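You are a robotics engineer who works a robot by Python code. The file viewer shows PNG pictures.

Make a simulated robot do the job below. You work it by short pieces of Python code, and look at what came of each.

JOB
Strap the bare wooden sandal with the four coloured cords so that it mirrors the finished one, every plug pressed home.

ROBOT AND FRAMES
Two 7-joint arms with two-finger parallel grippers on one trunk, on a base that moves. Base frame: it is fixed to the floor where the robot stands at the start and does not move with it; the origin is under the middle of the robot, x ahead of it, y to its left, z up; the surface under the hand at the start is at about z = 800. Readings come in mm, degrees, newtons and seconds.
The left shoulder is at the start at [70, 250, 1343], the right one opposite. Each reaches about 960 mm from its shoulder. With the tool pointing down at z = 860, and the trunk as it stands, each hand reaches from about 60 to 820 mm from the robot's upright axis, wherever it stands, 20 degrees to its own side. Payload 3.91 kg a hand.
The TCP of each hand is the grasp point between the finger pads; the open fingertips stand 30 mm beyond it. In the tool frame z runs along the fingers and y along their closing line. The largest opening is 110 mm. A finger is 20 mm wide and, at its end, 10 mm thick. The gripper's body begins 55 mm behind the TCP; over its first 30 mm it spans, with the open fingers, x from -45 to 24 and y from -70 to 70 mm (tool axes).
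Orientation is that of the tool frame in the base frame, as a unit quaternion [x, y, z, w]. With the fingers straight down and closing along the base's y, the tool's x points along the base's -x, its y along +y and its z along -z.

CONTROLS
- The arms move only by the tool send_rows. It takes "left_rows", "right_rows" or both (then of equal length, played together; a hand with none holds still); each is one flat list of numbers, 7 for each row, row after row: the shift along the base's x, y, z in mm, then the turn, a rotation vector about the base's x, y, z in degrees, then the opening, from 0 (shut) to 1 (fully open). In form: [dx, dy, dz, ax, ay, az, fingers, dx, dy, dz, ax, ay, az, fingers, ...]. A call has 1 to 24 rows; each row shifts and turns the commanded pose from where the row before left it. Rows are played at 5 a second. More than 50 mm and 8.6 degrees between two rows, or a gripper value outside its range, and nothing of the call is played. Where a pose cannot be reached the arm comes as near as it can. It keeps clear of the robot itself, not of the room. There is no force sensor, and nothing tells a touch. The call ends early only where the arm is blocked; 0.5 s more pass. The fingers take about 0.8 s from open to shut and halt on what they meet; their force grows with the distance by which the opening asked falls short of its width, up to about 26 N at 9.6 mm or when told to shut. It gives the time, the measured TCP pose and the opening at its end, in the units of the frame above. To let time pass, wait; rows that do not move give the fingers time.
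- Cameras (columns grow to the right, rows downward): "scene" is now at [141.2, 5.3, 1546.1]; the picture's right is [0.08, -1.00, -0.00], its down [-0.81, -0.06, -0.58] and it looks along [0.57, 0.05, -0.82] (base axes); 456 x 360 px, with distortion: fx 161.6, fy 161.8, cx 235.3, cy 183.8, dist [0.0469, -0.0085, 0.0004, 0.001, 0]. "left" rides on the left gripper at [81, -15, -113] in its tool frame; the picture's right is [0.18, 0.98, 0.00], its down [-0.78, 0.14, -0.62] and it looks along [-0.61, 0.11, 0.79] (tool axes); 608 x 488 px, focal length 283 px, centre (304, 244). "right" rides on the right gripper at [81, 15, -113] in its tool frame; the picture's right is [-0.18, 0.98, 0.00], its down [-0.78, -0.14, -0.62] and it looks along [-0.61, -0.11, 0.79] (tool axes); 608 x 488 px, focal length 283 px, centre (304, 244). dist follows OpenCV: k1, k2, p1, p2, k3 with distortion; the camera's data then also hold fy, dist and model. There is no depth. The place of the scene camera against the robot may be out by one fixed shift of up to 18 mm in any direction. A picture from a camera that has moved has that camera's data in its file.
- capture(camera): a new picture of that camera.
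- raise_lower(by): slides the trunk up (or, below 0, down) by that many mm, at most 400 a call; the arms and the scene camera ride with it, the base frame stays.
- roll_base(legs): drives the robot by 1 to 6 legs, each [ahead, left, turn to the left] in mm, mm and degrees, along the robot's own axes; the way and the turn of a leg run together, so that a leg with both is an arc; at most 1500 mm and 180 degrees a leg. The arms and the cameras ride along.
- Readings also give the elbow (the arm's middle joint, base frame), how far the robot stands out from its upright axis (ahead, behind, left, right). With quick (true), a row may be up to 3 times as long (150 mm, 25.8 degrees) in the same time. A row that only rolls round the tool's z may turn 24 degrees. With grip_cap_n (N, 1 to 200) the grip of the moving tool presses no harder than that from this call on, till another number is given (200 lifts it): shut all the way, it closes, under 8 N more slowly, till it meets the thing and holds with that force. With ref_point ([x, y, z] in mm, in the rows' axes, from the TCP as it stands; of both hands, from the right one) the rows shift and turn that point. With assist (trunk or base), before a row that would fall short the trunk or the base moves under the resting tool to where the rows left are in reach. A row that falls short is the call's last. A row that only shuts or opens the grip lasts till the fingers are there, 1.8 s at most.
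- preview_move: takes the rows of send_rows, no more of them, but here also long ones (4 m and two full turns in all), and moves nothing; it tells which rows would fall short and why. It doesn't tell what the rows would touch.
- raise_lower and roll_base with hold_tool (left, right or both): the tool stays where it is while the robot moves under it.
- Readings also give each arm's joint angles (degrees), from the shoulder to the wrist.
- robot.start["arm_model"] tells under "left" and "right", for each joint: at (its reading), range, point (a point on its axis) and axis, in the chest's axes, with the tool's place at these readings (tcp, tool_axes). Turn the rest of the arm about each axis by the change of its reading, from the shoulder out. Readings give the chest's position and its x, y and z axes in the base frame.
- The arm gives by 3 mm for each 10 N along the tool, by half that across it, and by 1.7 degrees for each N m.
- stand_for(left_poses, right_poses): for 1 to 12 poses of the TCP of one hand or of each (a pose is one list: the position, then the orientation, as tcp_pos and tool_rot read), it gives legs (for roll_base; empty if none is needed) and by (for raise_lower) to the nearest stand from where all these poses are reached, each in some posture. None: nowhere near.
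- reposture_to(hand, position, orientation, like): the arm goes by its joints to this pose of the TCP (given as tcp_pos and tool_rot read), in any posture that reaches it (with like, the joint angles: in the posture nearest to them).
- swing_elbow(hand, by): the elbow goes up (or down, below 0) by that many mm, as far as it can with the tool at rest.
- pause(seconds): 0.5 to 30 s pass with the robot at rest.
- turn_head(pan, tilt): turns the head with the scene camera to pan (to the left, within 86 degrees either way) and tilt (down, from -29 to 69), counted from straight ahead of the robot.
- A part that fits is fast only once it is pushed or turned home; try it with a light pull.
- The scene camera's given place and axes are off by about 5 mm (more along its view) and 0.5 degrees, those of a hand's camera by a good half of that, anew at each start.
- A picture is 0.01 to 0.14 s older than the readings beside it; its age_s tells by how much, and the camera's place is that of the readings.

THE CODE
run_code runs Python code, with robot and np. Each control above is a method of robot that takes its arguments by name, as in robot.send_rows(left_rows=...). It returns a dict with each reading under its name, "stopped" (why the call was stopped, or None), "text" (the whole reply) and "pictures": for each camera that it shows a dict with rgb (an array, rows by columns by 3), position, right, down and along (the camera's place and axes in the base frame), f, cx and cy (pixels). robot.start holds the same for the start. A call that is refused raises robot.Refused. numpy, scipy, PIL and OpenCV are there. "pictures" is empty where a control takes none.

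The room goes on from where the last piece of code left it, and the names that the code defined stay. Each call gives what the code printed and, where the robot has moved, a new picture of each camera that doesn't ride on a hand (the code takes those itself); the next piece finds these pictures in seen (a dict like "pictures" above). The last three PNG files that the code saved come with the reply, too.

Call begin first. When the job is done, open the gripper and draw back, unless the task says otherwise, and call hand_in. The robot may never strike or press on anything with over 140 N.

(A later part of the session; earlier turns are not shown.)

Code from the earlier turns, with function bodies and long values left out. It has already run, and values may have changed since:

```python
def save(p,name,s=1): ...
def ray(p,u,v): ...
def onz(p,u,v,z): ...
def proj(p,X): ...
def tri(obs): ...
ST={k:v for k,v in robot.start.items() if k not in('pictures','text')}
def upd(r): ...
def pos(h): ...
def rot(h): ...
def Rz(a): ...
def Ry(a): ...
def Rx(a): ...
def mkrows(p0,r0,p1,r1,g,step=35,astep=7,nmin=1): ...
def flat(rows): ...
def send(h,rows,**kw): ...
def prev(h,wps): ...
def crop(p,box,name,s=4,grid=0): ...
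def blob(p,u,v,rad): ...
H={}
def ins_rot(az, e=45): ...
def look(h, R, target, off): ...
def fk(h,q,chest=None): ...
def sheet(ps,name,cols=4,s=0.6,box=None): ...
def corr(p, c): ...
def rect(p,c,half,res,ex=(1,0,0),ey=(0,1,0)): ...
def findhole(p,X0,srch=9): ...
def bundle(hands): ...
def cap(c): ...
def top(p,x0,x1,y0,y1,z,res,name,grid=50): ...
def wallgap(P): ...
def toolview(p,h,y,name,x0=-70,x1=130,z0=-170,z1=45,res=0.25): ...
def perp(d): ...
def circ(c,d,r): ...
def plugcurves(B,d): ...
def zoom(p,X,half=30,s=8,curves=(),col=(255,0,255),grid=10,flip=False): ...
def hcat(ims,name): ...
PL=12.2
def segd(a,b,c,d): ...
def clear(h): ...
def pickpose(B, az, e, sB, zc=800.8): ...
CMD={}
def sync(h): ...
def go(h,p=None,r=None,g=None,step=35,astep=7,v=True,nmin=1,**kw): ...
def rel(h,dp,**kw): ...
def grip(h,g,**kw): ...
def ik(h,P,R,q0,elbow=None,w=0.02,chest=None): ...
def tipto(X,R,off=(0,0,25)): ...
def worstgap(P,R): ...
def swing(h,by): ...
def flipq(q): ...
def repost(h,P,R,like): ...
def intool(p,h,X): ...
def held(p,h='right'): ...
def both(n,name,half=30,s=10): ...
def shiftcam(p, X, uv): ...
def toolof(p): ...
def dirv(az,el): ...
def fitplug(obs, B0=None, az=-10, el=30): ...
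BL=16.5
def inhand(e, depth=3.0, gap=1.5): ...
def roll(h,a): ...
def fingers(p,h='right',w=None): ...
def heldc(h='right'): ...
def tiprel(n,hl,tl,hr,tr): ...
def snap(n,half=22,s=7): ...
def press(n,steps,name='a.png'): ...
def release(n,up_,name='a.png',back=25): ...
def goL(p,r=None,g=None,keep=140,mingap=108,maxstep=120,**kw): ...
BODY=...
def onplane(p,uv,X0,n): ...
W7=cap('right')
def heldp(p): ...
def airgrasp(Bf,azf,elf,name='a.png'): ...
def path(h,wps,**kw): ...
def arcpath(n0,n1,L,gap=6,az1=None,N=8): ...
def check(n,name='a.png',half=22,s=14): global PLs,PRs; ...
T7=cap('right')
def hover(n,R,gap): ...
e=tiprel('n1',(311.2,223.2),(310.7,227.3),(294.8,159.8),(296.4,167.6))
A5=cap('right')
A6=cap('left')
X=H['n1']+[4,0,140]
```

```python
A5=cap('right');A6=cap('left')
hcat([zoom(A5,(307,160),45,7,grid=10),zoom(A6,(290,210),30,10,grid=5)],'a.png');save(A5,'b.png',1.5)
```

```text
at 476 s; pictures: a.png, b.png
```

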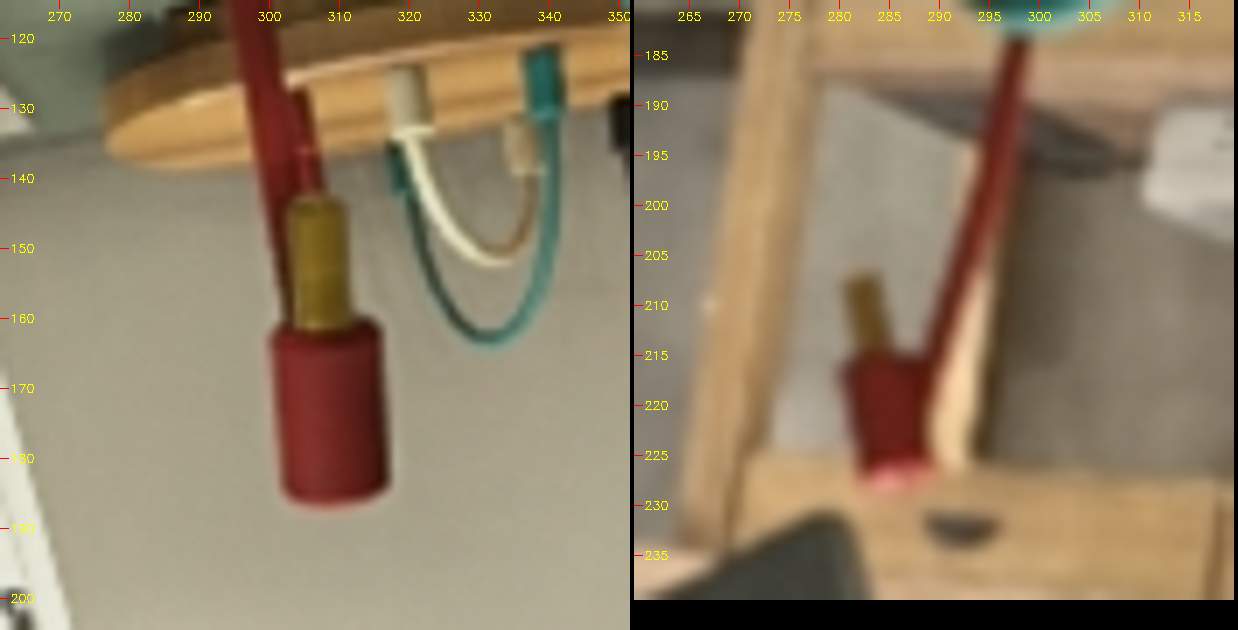

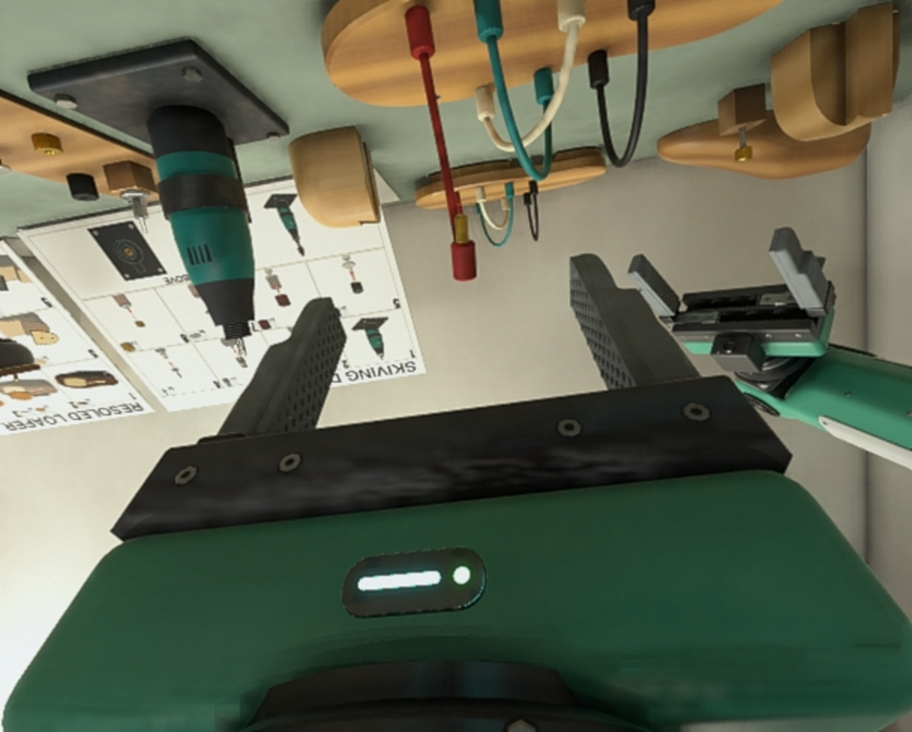

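```python
Bf,azf,elf=fitplug([(A5,(309.5,184.5),(308,161.5),(306.8,143.5)),(A6,(285.5,227),(283.8,215.5),(282.2,207.2))],az=170,el=-70)
print(Bf-H['n1'])
path('right',[([375,-290,975],ins_rot(-160,35)),([390,-320,975],ins_rot(-130,35))],step=20)
A9=cap('right');save(A9,'b.png',1.5)
hcat([zoom(A9,Bf,50,9,grid=10)],'a.png')
```

```text
B [ 455.3 -246.8  933.3] az,el [151.9 -72.2] res [-0.1 -0.  -0.   0.4 -0.   0.6 -0.1 -0.5 -0.2 -0.6  0.1 -0.8]
[ -8.    7.9 104.7]
right at [ 391.7 -318.5  975.6] err [1.7 1.5 0.6] rot err [-0.3 -0.2 -0.2] w 88.2 t 481.2
   {'elbow': array([  81., -651., 1307.]), 'wrist': array([ 286., -437., 1085.]), 'drill_fore': 253, 'drill_hand': 175, 'wall': 1091, 'q': [-3.4, 87.2, -45.4, 126.4, -36.2, 0.1, 89.2]}
at 481 s; pictures: scene, b.png, a.png
```

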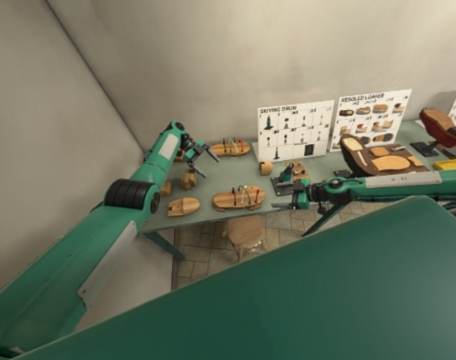

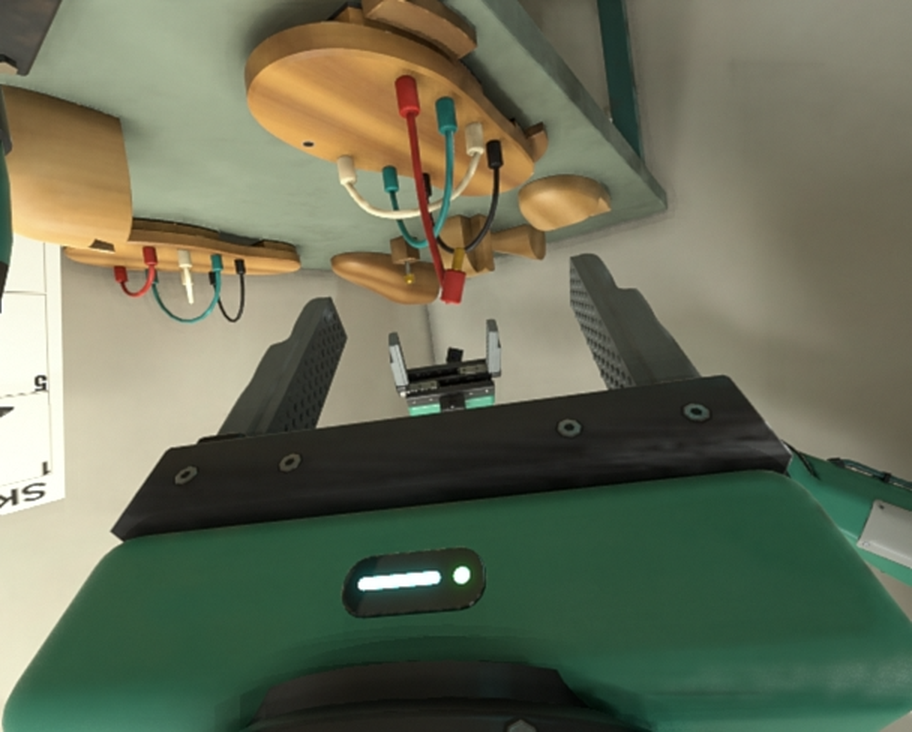

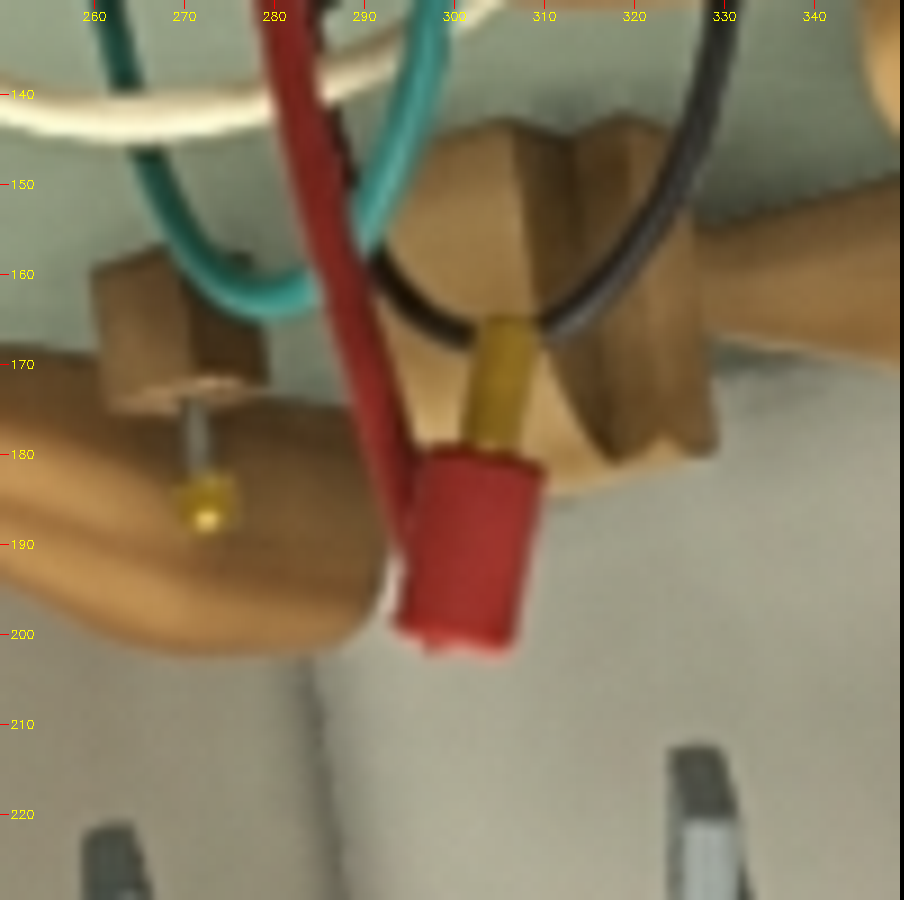

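```python
Bf,azf,elf=fitplug([(A5,(309.5,184.5),(308,161.5),(306.8,143.5)),(A6,(285.5,227),(283.8,215.5),(282.2,207.2)),(A9,(300,200.5),(303.3,180.3),(305.6,165))],az=170,el=-70)
df=dirv(azf,elf);Tf=Bf-BL*df;print('T-base',Tf-H['n1']-[0,0,BL])
print('red length',np.linalg.norm(onz(W7,216.5,105,805.6)-onz(W7,112,186.5,805.6)))
hcat([zoom(T7,(320,245),25,12),zoom(W7,(120,178),25,12)],'a.png')
EI=45;Bt,dt=inhand(EI,2,2);Tt=Bt-BL*dt
for name,q0,azs in(('heel',[64.7,45,-106,122,-151,68,-60],(155,120,80,40,-10)),('toe',[55,45,-95,125,20,-85,110],(155,200,250,300,350))):
    q=np.array(q0,float)
    for i,az in enumerate(azs):
        R=ins_rot(az,63 if i==0 else 80);q,err,el=ik('right',Tf-R.apply(Tt),R,q,np.array([310,-530,1220]));print(name,az,q,err,el)
    R=ins_rot(-5,45);q,err,el=ik('right',H['f1']-R.apply(Bt),R,q,np.array([380,-420,1200]));print(name,'end',q,err,el)
```

```text
B [ 452.7 -246.2  933.7] az,el [152.8 -71.8] res [ 0.1  0.3  0.   0.4 -0.   0.4 -1.6 -0.4 -1.8 -0.4 -1.6 -0.6 -1.  -0.5
 -1.1 -0.2 -0.9  0.1]
T-base [ -6.1   6.1 104.2]
red length 163.25076746631225
heel 155 [  65.1   53.  -100.9  129.4 -147.7   85.8  -69.4] 0.0 [ 300.5 -559.3 1230.3]
heel 120 [  63.1   51.9  -89.7  121.1 -122.7   87.7  -48.1] 0.0 [ 303.6 -554.3 1223.1]
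heel 80 [  62.9   49.7  -87.7  116.9 -116.    91.6  -11.3] 0.0 [ 313.6 -544.1 1217.9]
heel 40 [  62.7   50.   -85.9  113.3 -108.7   90.8   24.1] 0.0 [ 312.3 -545.2 1218.1]
heel -10 [  62.1   53.3  -84.6  112.  -102.5   84.3   68.6] 0.0 [ 295.9 -560.5 1224.2]
heel end [  65.1   25.2 -100.8   47.9  -71.9   99.3   26.5] 0.0 [ 403.9 -404.2 1183.2]
toe 155 [  65.    52.9 -100.9  129.4   32.3  -85.8  110.6] 0.0 [ 300.6 -559.2 1230.2]
toe 200 [ 63.7  59.5 -91.8 124.   57.1 -71.1  49.5] 0.0 [ 266.4 -586.6 1244. ]
toe 250 [ 62.7  61.  -88.8 120.2  68.3 -67.6  -8.8] 0.1 [ 257.5 -592.  1245.1]
toe 300 [ 61.7  58.  -85.4 115.   77.2 -74.4 -63.6] 0.0 [ 271.8 -580.5 1234.8]
toe 350 [  62.1   53.2  -84.6  112.    77.5  -84.2 -111.4] 0.0 [ 296.  -560.4 1224.2]
toe end [  65.1   25.2 -100.8   47.9  108.1  -99.3 -153.5] 0.0 [ 404.  -404.1 1183.1]
at 481 s; pictures: a.png
```

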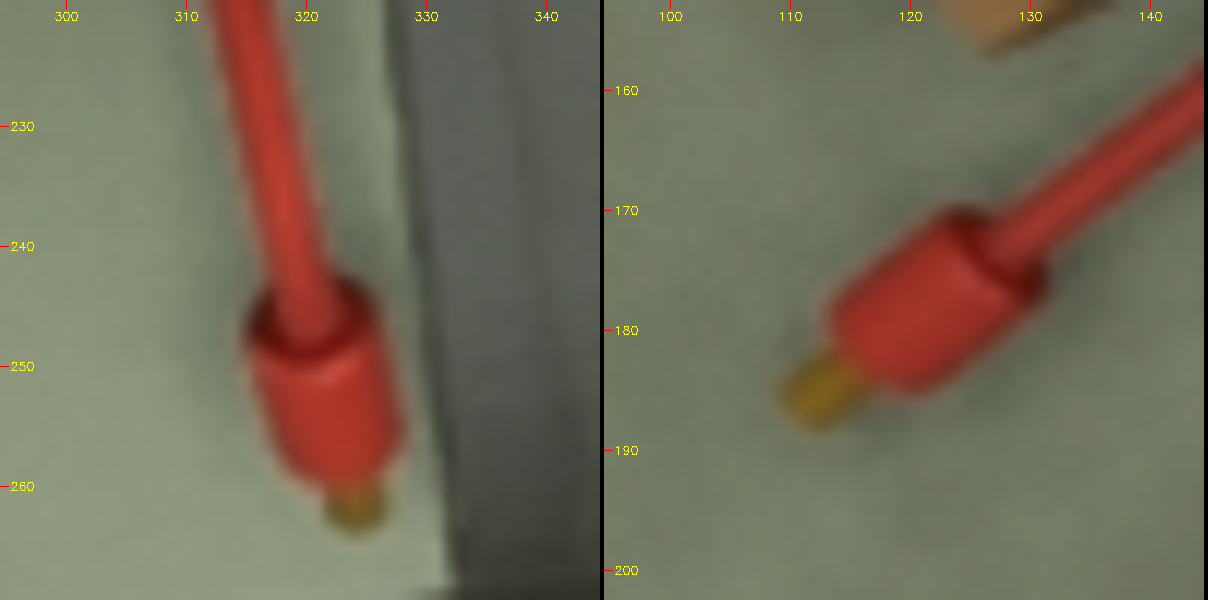

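```python
path('right',[([350,-330,1080],CMD['right'][1])],step=25)
q=np.array(ST['right_joint angles'])
R=ins_rot(160,70);P=np.array([410,-250,1100.])
qt,err,el=ik('right',P,R,np.array([65,53,-101,129,-140,86,-69.]),np.array([290,-560,1260]));print(qt,err,el)
for s in np.linspace(0,1,9):
    pts,Rt=fk('right',q+(qt-q)*s);W=pts[7]+Rt.apply(BODY);print(pts[7],'wrist',pts[5],'elbow',pts[3],'lowest',W[np.argmin(W[:,2])])
```

```text
right at [ 349.4 -329.5 1078.5] err [-0.6  0.5 -1.5] rot err [-0.2 -0.2 -0.4] w 88.2 t 485.4
   {'elbow': array([-110., -533., 1121.]), 'wrist': array([ 244., -447., 1190.]), 'drill_fore': 344, 'drill_hand': 227, 'wall': 1009, 'q': [-42.3, 43.3, 32.0, 139.6, -93.9, 57.0, 139.8]}
[  66.9   60.3  -79.1  142.1 -123.9   96.6  -81.3] 0.0 [ 268.2 -589.  1262.5]
[ 345.1 -329.2 1080.9] wrist [ 244.  -447.4 1189.8] elbow [-109.8 -533.4 1121.5] lowest [ 336.  -296.8 1055.3]
[ 362.  -270.5 1082.7] wrist [ 282.  -403.6 1192.1] elbow [ -47.1 -540.6 1091.3] lowest [ 351.6 -251.1 1046.6]
[ 370.6 -222.1 1087. ] wrist [ 312.  -359.7 1204. ] elbow [  18.4 -547.4 1078.1] lowest [ 369.4 -215.7 1045.3]
[ 373.4 -187.6 1089.8] wrist [ 332.4 -318.9 1220.7] elbow [  82.3 -554.  1081.3] lowest [ 368.  -184.1 1048. ]
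[ 374.6 -169.3 1089.5] wrist [ 344.  -283.7 1237.9] elbow [ 140.7 -560.6 1099.2] lowest [ 385.5 -174.9 1049.1]
[ 377.8 -167.9 1087.2] wrist [ 349.1 -256.1 1252.9] elbow [ 190.4 -567.4 1129.5] lowest [ 404.  -173.3 1054.5]
[ 385.2 -182.4 1086. ] wrist [ 350.2 -237.4 1264.3] elbow [ 229.1 -574.3 1169.1] lowest [ 365.5 -186.6 1048.9]
[ 396.7 -210.8 1089.3] wrist [ 349.7 -228.  1272.5] elbow [ 255.1 -581.5 1214.6] lowest [ 377.3 -218.3 1052.5]
[ 410. -250. 1100.] wrist [ 349.1 -227.8 1278.5] elbow [ 268.2 -589.  1262.5] lowest [ 420.4 -224.  1068.4]
at 485 s; pictures: scene
```

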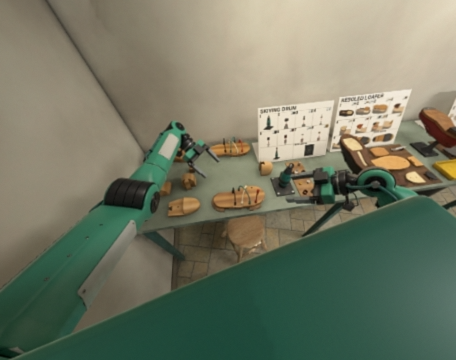

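```python
repost('right',P,R,qt)
Rg=ins_rot(azf,EI+90+elf);Pg=Bf-Rg.apply(Bt)
go('right',g=0.3)
path('right',[(Pg+Rg.apply([0,0,-60]),Rg),(Pg+Rg.apply([0,0,-28]),Rg)],step=20)
A7=cap('right');A8=cap('left')
hcat([zoom(A7,Bf,35,9,plugcurves(Bf,df),grid=5),zoom(A8,Bf,21,15,plugcurves(Bf,df),grid=5)],'a.png');save(A7,'b.png',1.5)
```

```text
right reposture [ 410.7 -250.8 1099.8] [ 0.7 -0.8 -0.2] [ 0.2  0.1 -0.2] [65.6, 60.4, -77.7, 143.2, -124.3, 97.3, -80.9] [266.9, -588.8, 1263.2] 490.2
right at [ 411.4 -250.7 1101. ] err [ 1.4 -0.7  1. ] rot err [-0.1  0.3 -0.2] w 32.8 t 491.1
right at [ 436.2 -238.7  992.8] err [-0.1 -0.9  0.3] rot err [ 0.2 -0.   0.1] w 32.8 t 493.4
   {'elbow': array([ 279., -559., 1201.]), 'wrist': array([ 355., -198., 1166.]), 'drill_fore': 292, 'drill_hand': 219, 'wall': 965, 'q': [55.4, 53.4, -87.2, 133.6, -148.0, 94.3, -72.2]}
at 493 s; pictures: scene, a.png, b.png
```

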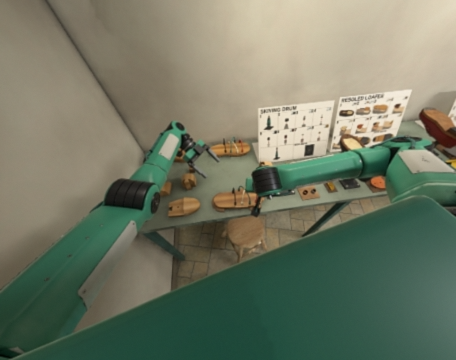

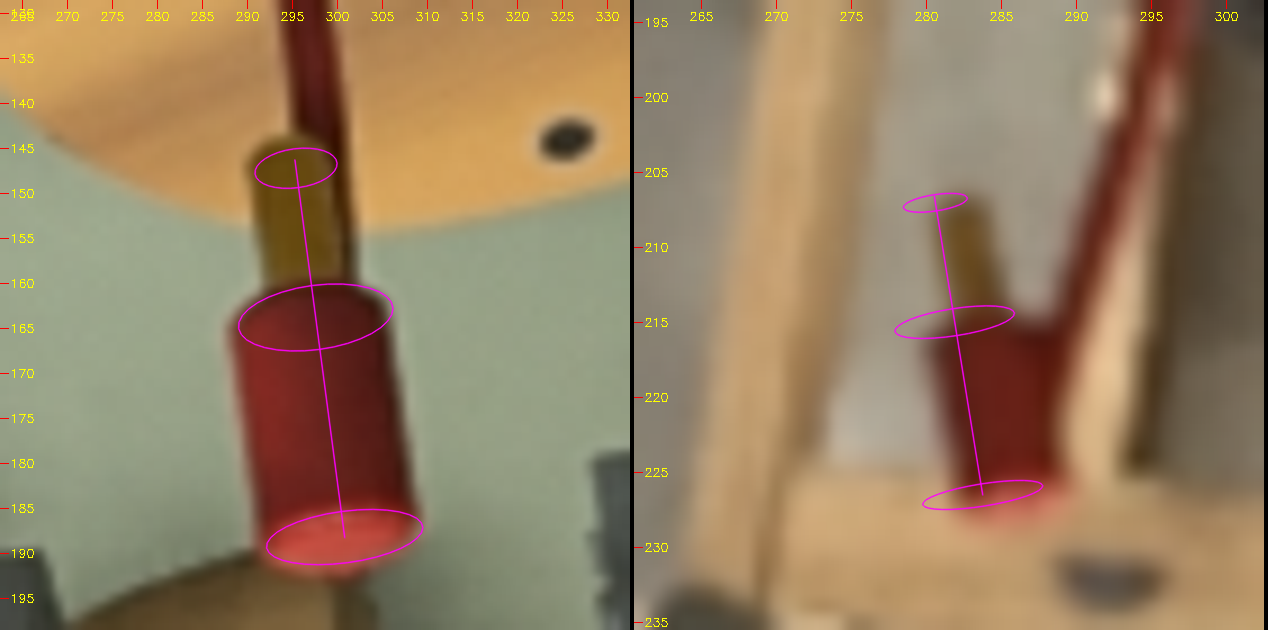

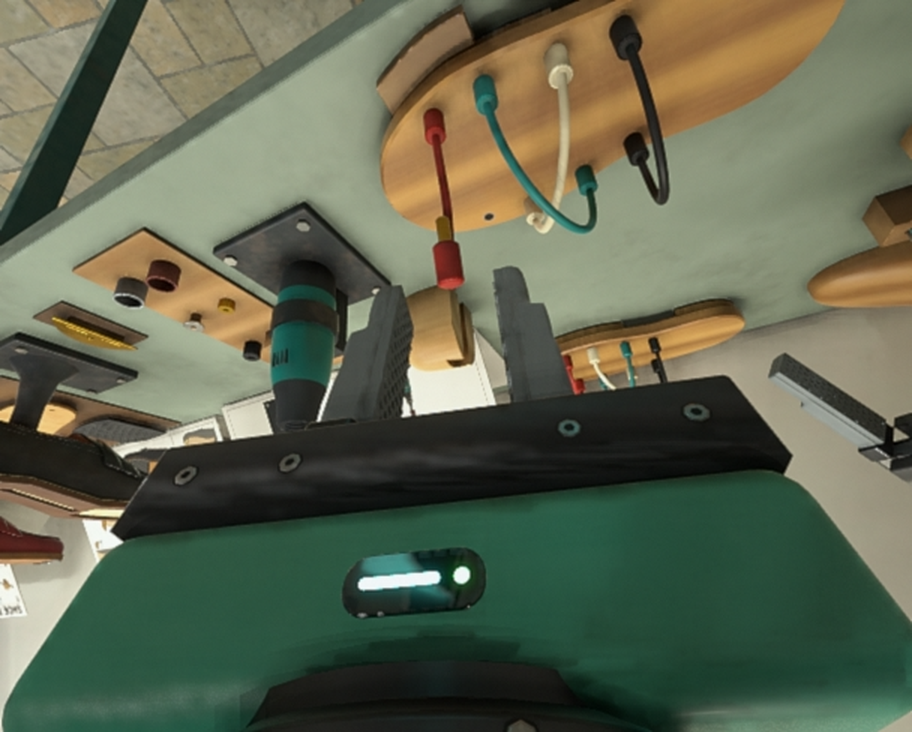

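```python
Bf,azf,elf=fitplug([(A5,(309.5,184.5),(308,161.5),(306.8,143.5)),(A8,(285.5,227),(283.8,215.5),(282.2,207.2)),(A7,(300.5,189),(297.4,163.8),(294.6,145))],az=170,el=-70)
Bf=Bf+[-0.7,0,0]
df=dirv(azf,elf);Tf=Bf-BL*df
Rg=ins_rot(azf,EI+90+elf);Pg=Bf-Rg.apply(Bt)
go('right',Pg,Rg,step=8)
grip('right',0.16,v=False);grip('right',0)
p1=cap('right');l1=cap('left')
R=ins_rot(azf,85);path('right',[(Tf-[0,0,1]-R.apply(Tt),R)],astep=4)
p2=cap('right');l2=cap('left')
hcat([zoom(p,(298,188),32,9,heldp(p)) for p in(p1,p2)],'a.png')
sheet([A8,l1,l2],'b.png',3,4,(240,130,360,260))
```

```text
B [ 453.3 -246.7  933.3] az,el [153.3 -69.2] res [-0.7 -0.4 -0.5  0.1 -0.4  0.2 -0.7 -0.8 -1.3 -0.7 -1.5 -0.8  0.4 -0.2
  0.1  0.4  0.4  1.3]
right at [ 449.1 -244.8  966.8] err [ 0.3 -0.  -0.5] rot err [ 0.  -0.1 -0.1] w 32.8 t 494.5
right at [ 449.2 -244.5  966.7] err [ 0.4  0.3 -0.6] rot err [ 0.   0.1 -0.3] w 10.7 t 495.7
right at [ 454.8 -247.8  968.8] err [ 0.1 -0.   0.2] rot err [0.3 0.1 0. ] w 10.7 t 497.1
   {'elbow': array([ 273., -569., 1214.]), 'wrist': array([ 435., -239., 1162.]), 'drill_fore': 259, 'drill_hand': 203, 'wall': 976, 'q': [56.6, 55.6, -82.0, 122.1, -121.4, 83.4, -85.9]}
at 497 s; pictures: scene, a.png, b.png
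```

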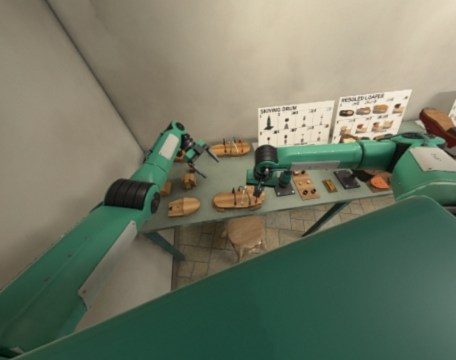

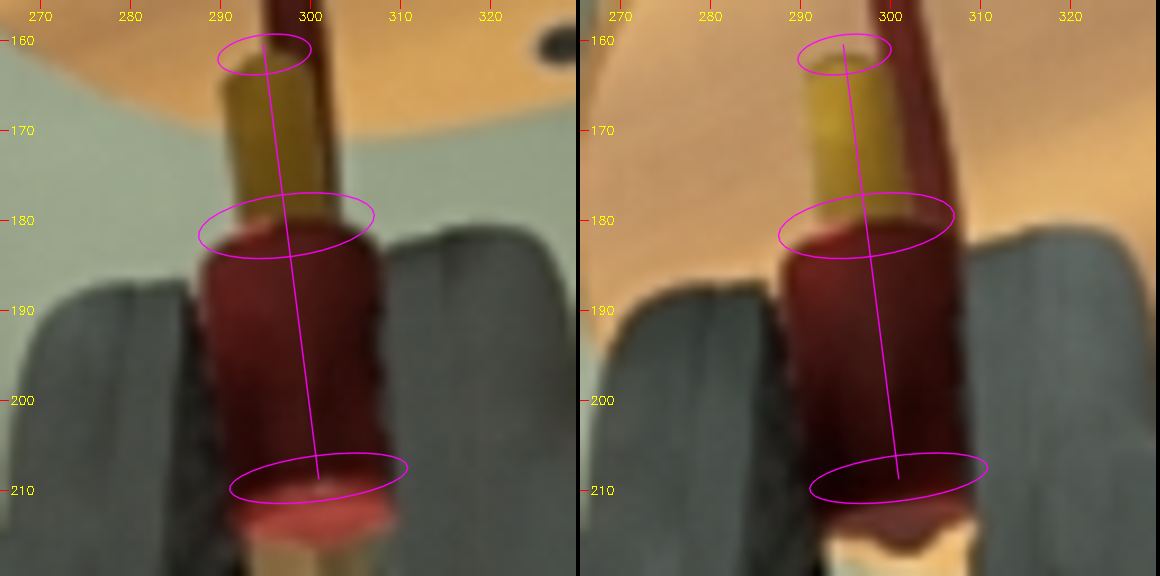

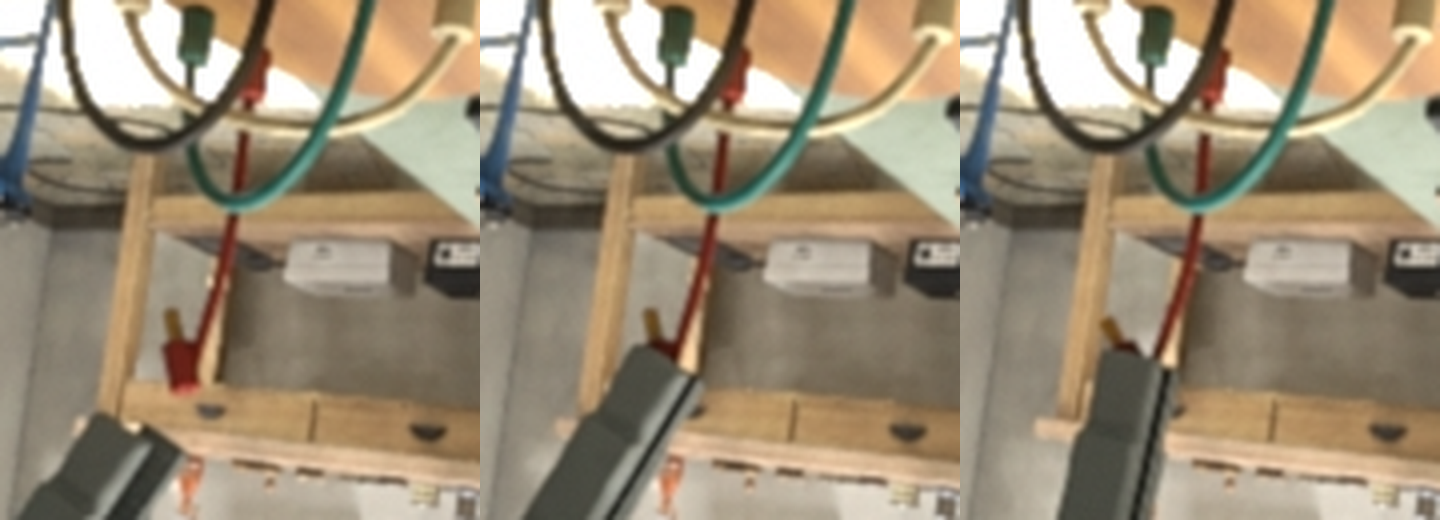

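```python
Bt=Bt-1.1*dt;Tt=Bt-BL*dt
T0=CMD['right'][0]+CMD['right'][1].apply(Tt);T1_=H['n1']+[0,0,BL]+[9,-2,104.0];print(T0,T1_)
ims=[];ims2=[]
azs=np.linspace(azf,-8,5)
for i,az in enumerate(azs[1:],1):
    s=i/4;R=ins_rot(az,85);T=T0+(T1_-T0)*s
    Rm=ins_rot((az+azs[i-1])/2,85)
    path('right',[(T0+(T1_-T0)*(s-.125)-Rm.apply(Tt),Rm),(T-R.apply(Tt),R)],astep=5)
    ims.append(cap('left'));ims2.append(cap('right'))
sheet(ims,'a.png',4,3,(240,130,360,260));sheet(ims2,'b.png',4,2,(210,50,390,250))
```

```text
[ 458.5 -249.7  948.6] [ 472.4 -256.6  949.2]
right at [ 461.5 -247.3  967.8] err [ 1.2  0.2 -1. ] rot err [-0.2  0.2  0.1] w 10.7 t 499.8
   {'elbow': array([ 278., -556., 1194.]), 'wrist': array([ 449., -229., 1161.]), 'drill_fore': 251, 'drill_hand': 202, 'wall': 963, 'q': [53.1, 52.7, -76.7, 119.6, -121.0, 89.9, -47.8]}
right at [ 465.6 -248.6  968.7] err [-1.1  0.5 -0.3] rot err [ 0.2  0.  -0.1] w 10.7 t 502.7
   {'elbow': array([ 278., -550., 1180.]), 'wrist': array([ 466., -231., 1162.]), 'drill_fore': 243, 'drill_hand': 199, 'wall': 957, 'q': [50.3, 51.2, -71.6, 117.0, -118.5, 93.4, -10.3]}
right at [ 472.1 -252.1  968.8] err [-0.4  0.5 -0.3] rot err [ 0.2  0.1 -0.1] w 10.7 t 505.6
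   {'elbow': array([ 269., -547., 1165.]), 'wrist': array([ 481., -243., 1162.]), 'drill_fore': 233, 'drill_hand': 193, 'wall': 955, 'q': [46.2, 50.5, -65.2, 114.6, -116.4, 95.3, 25.8]}
right at [ 476.6 -256.4  968.8] err [ 0.   0.8 -0.5] rot err [ 0.2  0.  -0. ] w 10.7 t 508.3
   {'elbow': array([ 255., -547., 1151.]), 'wrist': array([ 487., -259., 1162.]), 'drill_fore': 226, 'drill_hand': 188, 'wall': 958, 'q': [41.6, 50.4, -58.6, 113.5, -115.3, 95.4, 62.2]}
at 508 s; pictures: scene, a.png, b.png
```

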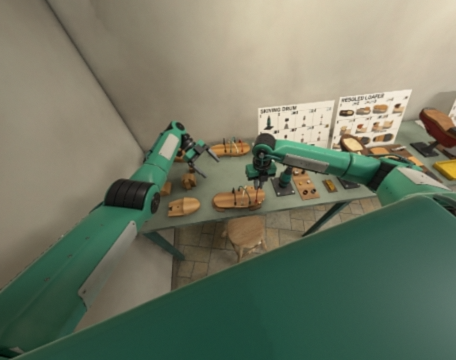

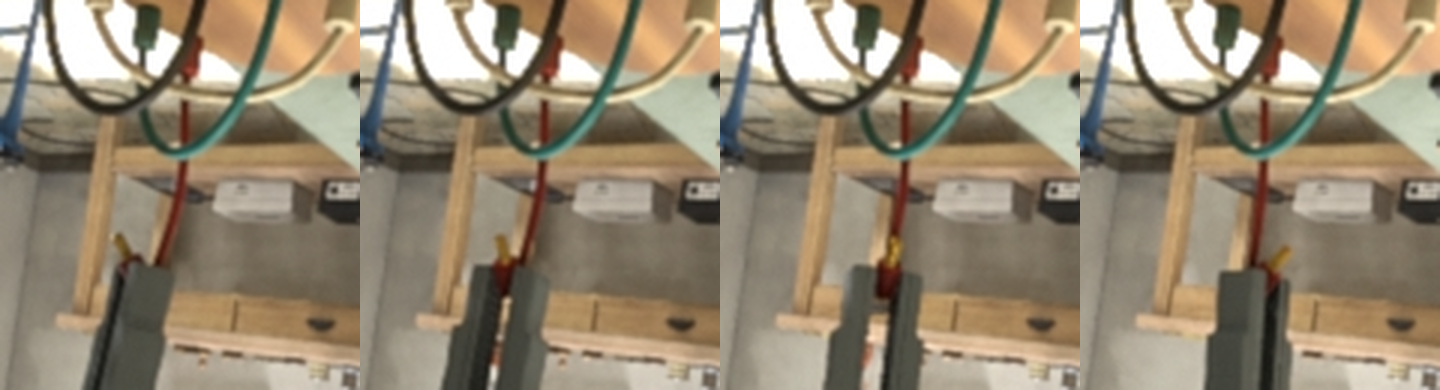

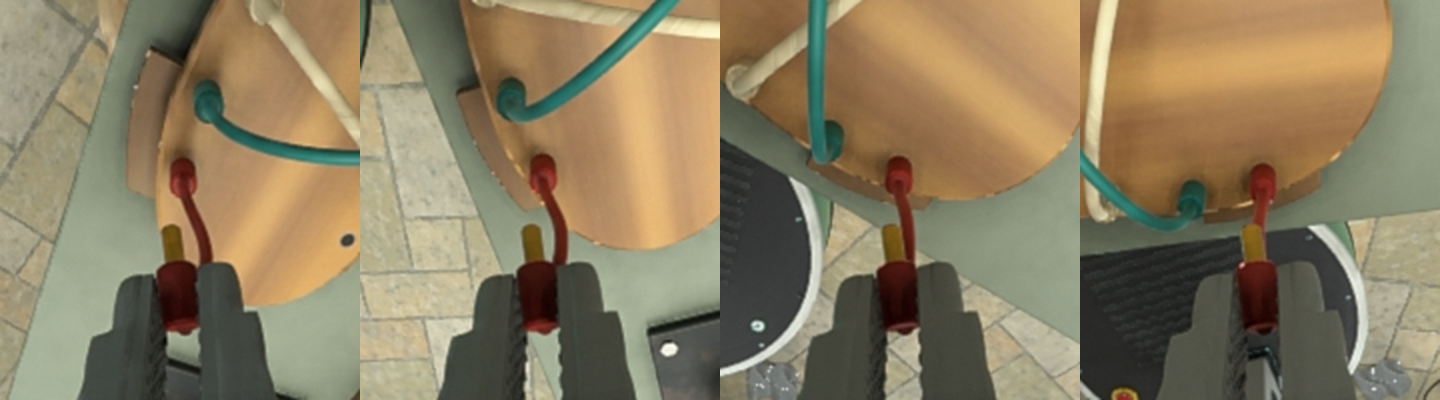

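```python
base=H['n1']+[0,0,BL];v=H['f1']-H['n1'];u=v/np.linalg.norm(v);L=105.5
Tend=H['f1']+[0,0,7+PL+BL];wp=[]
for s,Th in zip((.15,.3,.45,.6,.75,.9),(18,32,46,60,72,82)):
    Th=np.radians(Th);w=0.85*L*np.sin(Th)*u+np.array([0,0,0.15*L+0.85*L*np.cos(Th)]);w*=1-(1+2.5*s)/np.linalg.norm(w)
    R=ins_rot(-8+4*s,85-40*s);wp.append((base+w-R.apply(Tt),R));print(w,round(np.linalg.norm(w)),'tip z',(base+w+(BL+PL)*R.apply(dt))[2])
R=ins_rot(-4,45);wp.append((Tend-R.apply(Tt),R));print(Tend-base,np.linalg.norm(Tend-base))
path('right',wp[:3],step=15,astep=5)
l1=cap('left')
path('right',wp[3:],step=12,astep=5)
check('f1');sheet([l1,PLs],'b.png',2,3.5,(230,70,430,270))
```

```text
[26.9 -5.  99.8] 103 tip z 921.1495226339377
[45.9 -8.5 90.3] 102 tip z 910.1325805499811
[ 62.1 -11.5  76.5] 99 tip z 895.0200868170821
[ 74.4 -13.8  59.1] 96 tip z 876.6830318060952
[ 81.3 -15.1  42.2] 93 tip z 859.1112229183036
[ 84.3 -15.7  27.3] 90 tip z 843.8339361438451
[ 85.3 -15.9  19.2] 88.81021886109916
right at [ 534.4 -266.6  938.6] err [-1.2  0.7 -0.8] rot err [ 0.4 -0.2  0. ] w 10.7 t 511.1
   {'elbow': array([ 309., -498., 1137.]), 'wrist': array([ 604., -275., 1116.]), 'drill_fore': 168, 'drill_hand': 174, 'wall': 900, 'q': [47.4, 40.6, -60.0, 88.4, -104.2, 103.9, 47.7]}
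right at [ 563.1 -271.3  876.3] err [-1.6  0.3 -0.7] rot err [-0.  -0.1  0. ] w 10.7 t 514.2
   {'elbow': array([ 381., -419., 1156.]), 'wrist': array([ 693., -279., 1014.]), 'drill_fore': 143, 'drill_hand': 176, 'wall': 810, 'q': [58.4, 27.9, -81.3, 53.7, -86.7, 107.3, 30.6]}
at 514 s; pictures: scene, a.png, b.png
```

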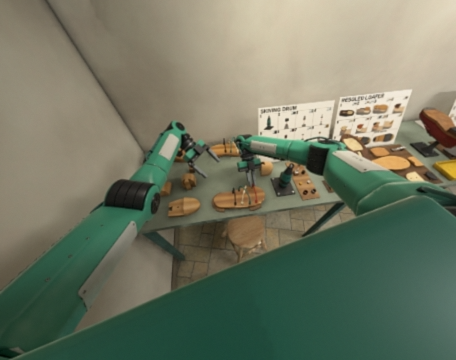

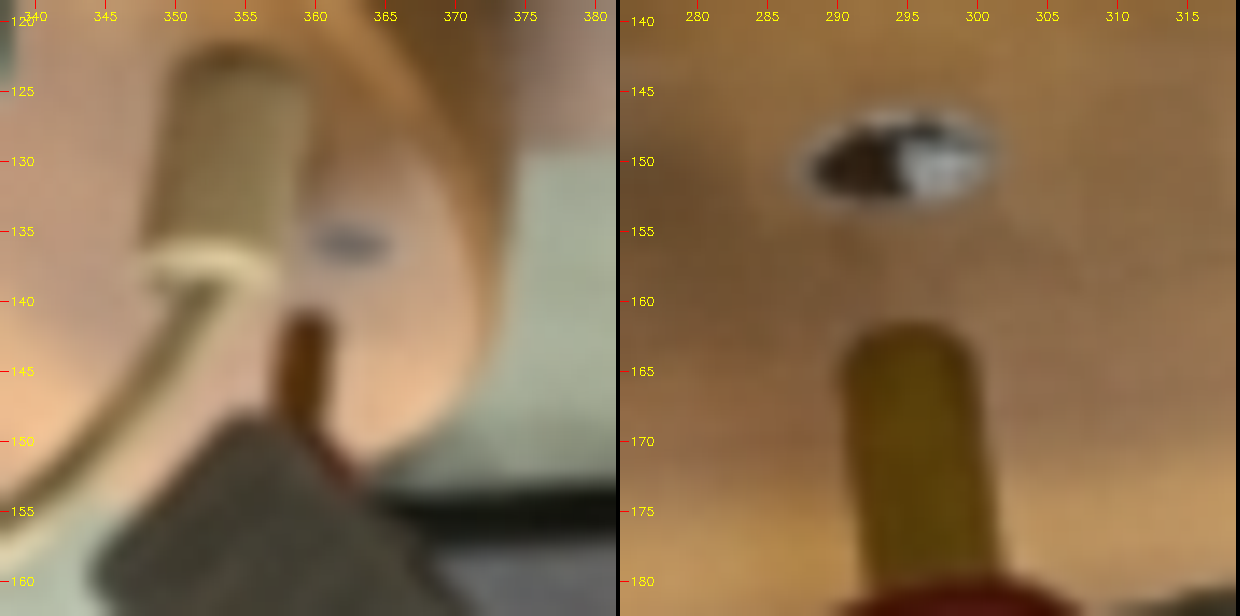

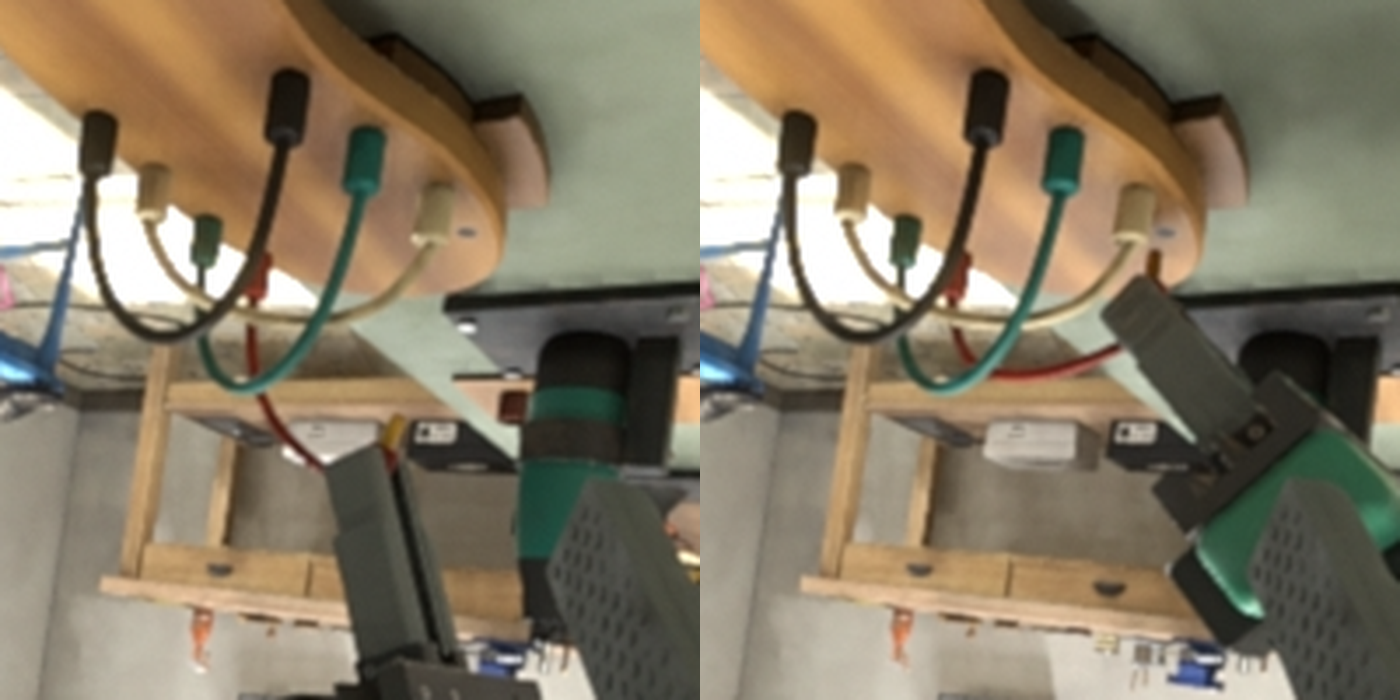

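```python
e=tiprel('f1',(362.5,135.9),(359.5,141.6),(294.2,150),(295,163.3))
rel('right',[-e[0],-e[1],-(e[2]-3)],step=2)
check('f1','b.png')
```

```text
tip-hole [-2.57  0.9   6.96] [array([ 0.1, -0.2]), array([0.1, 0.4])]
right at [ 567.2 -271.5  871.8] err [-0.1  1.  -1.3] rot err [-0.1 -0.1 -0.1] w 10.7 t 515.2
at 515 s; pictures: scene, b.png
```

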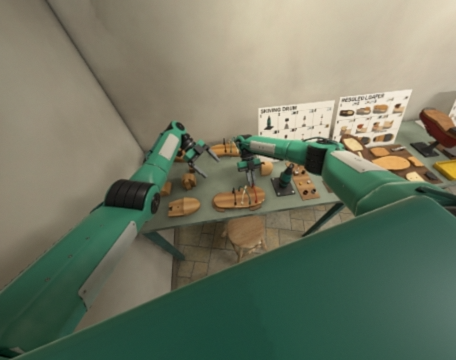

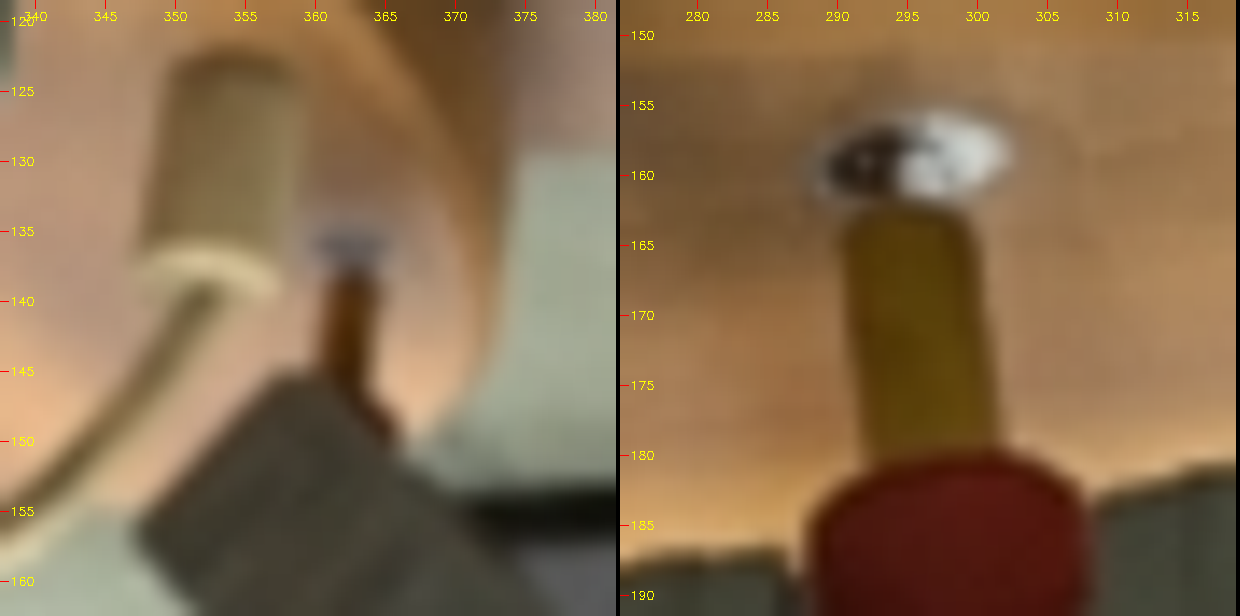

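```python
e=tiprel('f1',(362.5,135.9),(362.7,138.3),(295.4,158.9),(295,163.3))
rel('right',[-e[0],-e[1],-(e[2]-2)],step=2)
press('f1',[0,-5,-4,-4])
```

```text
tip-hole [1.04 0.35 3.21] [array([ 0. , -0.1]), array([0.1, 0.2])]
right at [ 566.3 -271.4  870.8] err [ 0.   1.5 -1.1] rot err [-0.1 -0.1 -0.1] w 10.7 t 515.9
dz 0 B-hole [ 1.   0.7 12.6] give [-0.5  2.  -1.4] [-0.1  1.5 -1. ] w 10.7
dz -5 B-hole [1.1 1.1 9.1] give [-0.4  2.3  0.1] [-0.6  0.4  1.2] w 10.7
dz -4 B-hole [0.  0.4 5.6] give [-1.5  1.6  0.5] [0.4 0.6 0.9] w 10.7
dz -4 B-hole [1.1 2.2 1.9] give [-0.3  3.4  0.9] [-0.2  1.5  3.3] w 10.7
at 518 s; pictures: scene, a.png
```

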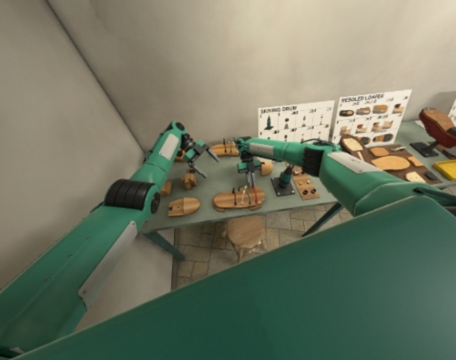

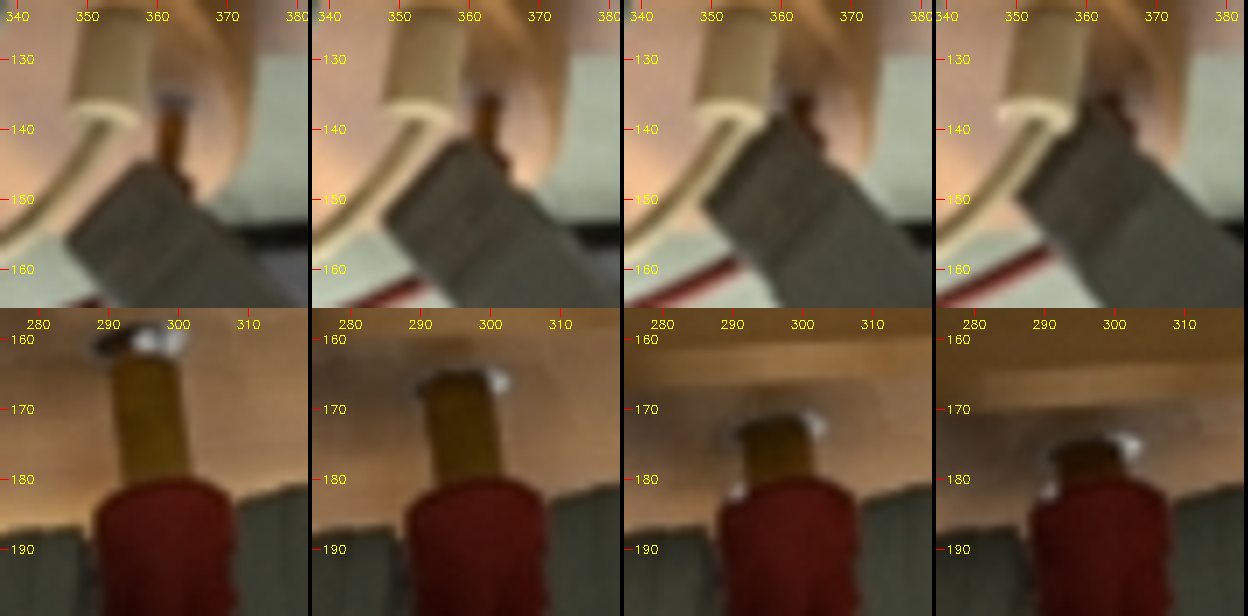

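```python
press('f1',[-3,-2,-2,-1.5])
```

```text
dz -3 B-hole [1.3 1.9 0.1] give [-0.1  3.1  1.9] [0.3 0.6 2.2] w 10.7
dz -2 B-hole [ 1.1 -0.6 -1.2] give [-0.2  0.6  2.6] [0.6 1.2 3.7] w 10.7
dz -2 B-hole [ 0.5  0.8 -1. ] give [-0.7  2.   4.8] [0.7 1.2 5.6] w 10.7
dz -1.5 B-hole [ 1.2  0.9 -1.4] give [0.1 2.1 5.9] [0.8 1.2 7. ] w 10.7
at 520 s; pictures: scene, a.png
```

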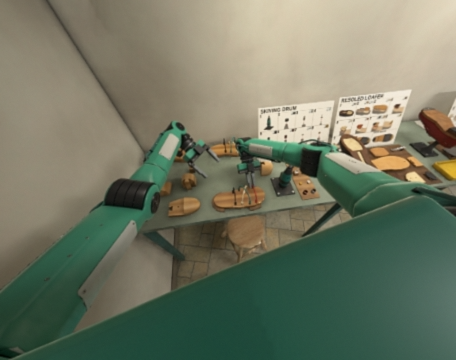

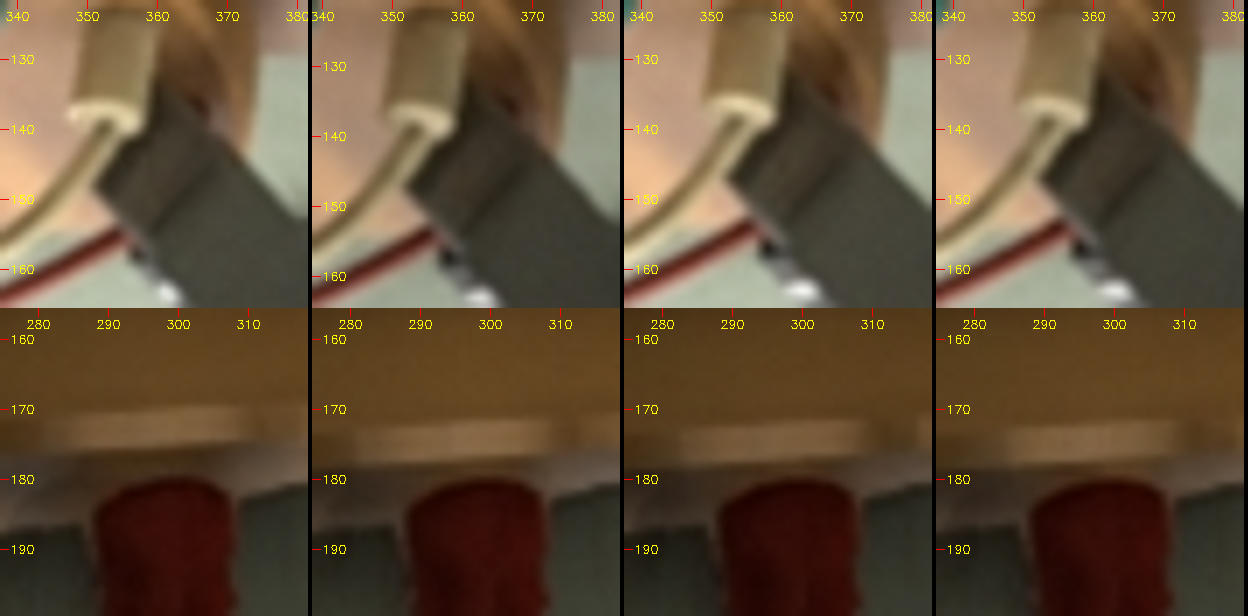

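```python
pr,pl=release('f1',7.3)
path('right',[([610,-265,900],ins_rot(-5,45)),([615,-232,880],ins_rot(-10,42))],step=15)
go('right',g=1.0)
V1=cap('right');crop(V1,(150,60,460,300),'b.png',4)
V2=cap('left');crop(V2,(200,30,420,250),'c.png',4)
```

```text
right at [ 566.8 -271.6  857.6] err [ 0.5  1.3 -0.1] rot err [-0.   0.2  0. ] w 10.7 t 521.0
right at [ 584.9 -274.4  874.9] err [ 1.  -0.3 -0.4] rot err [0.1 0.1 0.1] w 20.5 t 523.3
right at [ 614.  -232.1  879.7] err [-1.  -0.1 -0.3] rot err [-0.1  0.1  0.1] w 20.5 t 525.7
   {'elbow': array([ 418., -326., 1160.]), 'wrist': array([ 749., -256., 1009.]), 'drill_fore': 191, 'drill_hand': 229, 'wall': 712, 'q': [61.7, 13.7, -80.9, 28.1, -85.5, 110.5, 24.8]}
right at [ 614.4 -232.   879.9] err [-0.6  0.  -0.1] rot err [ 0.1  0.2 -0.1] w 109.8 t 526.7
at 527 s; pictures: scene, a.png, b.png, c.png
```

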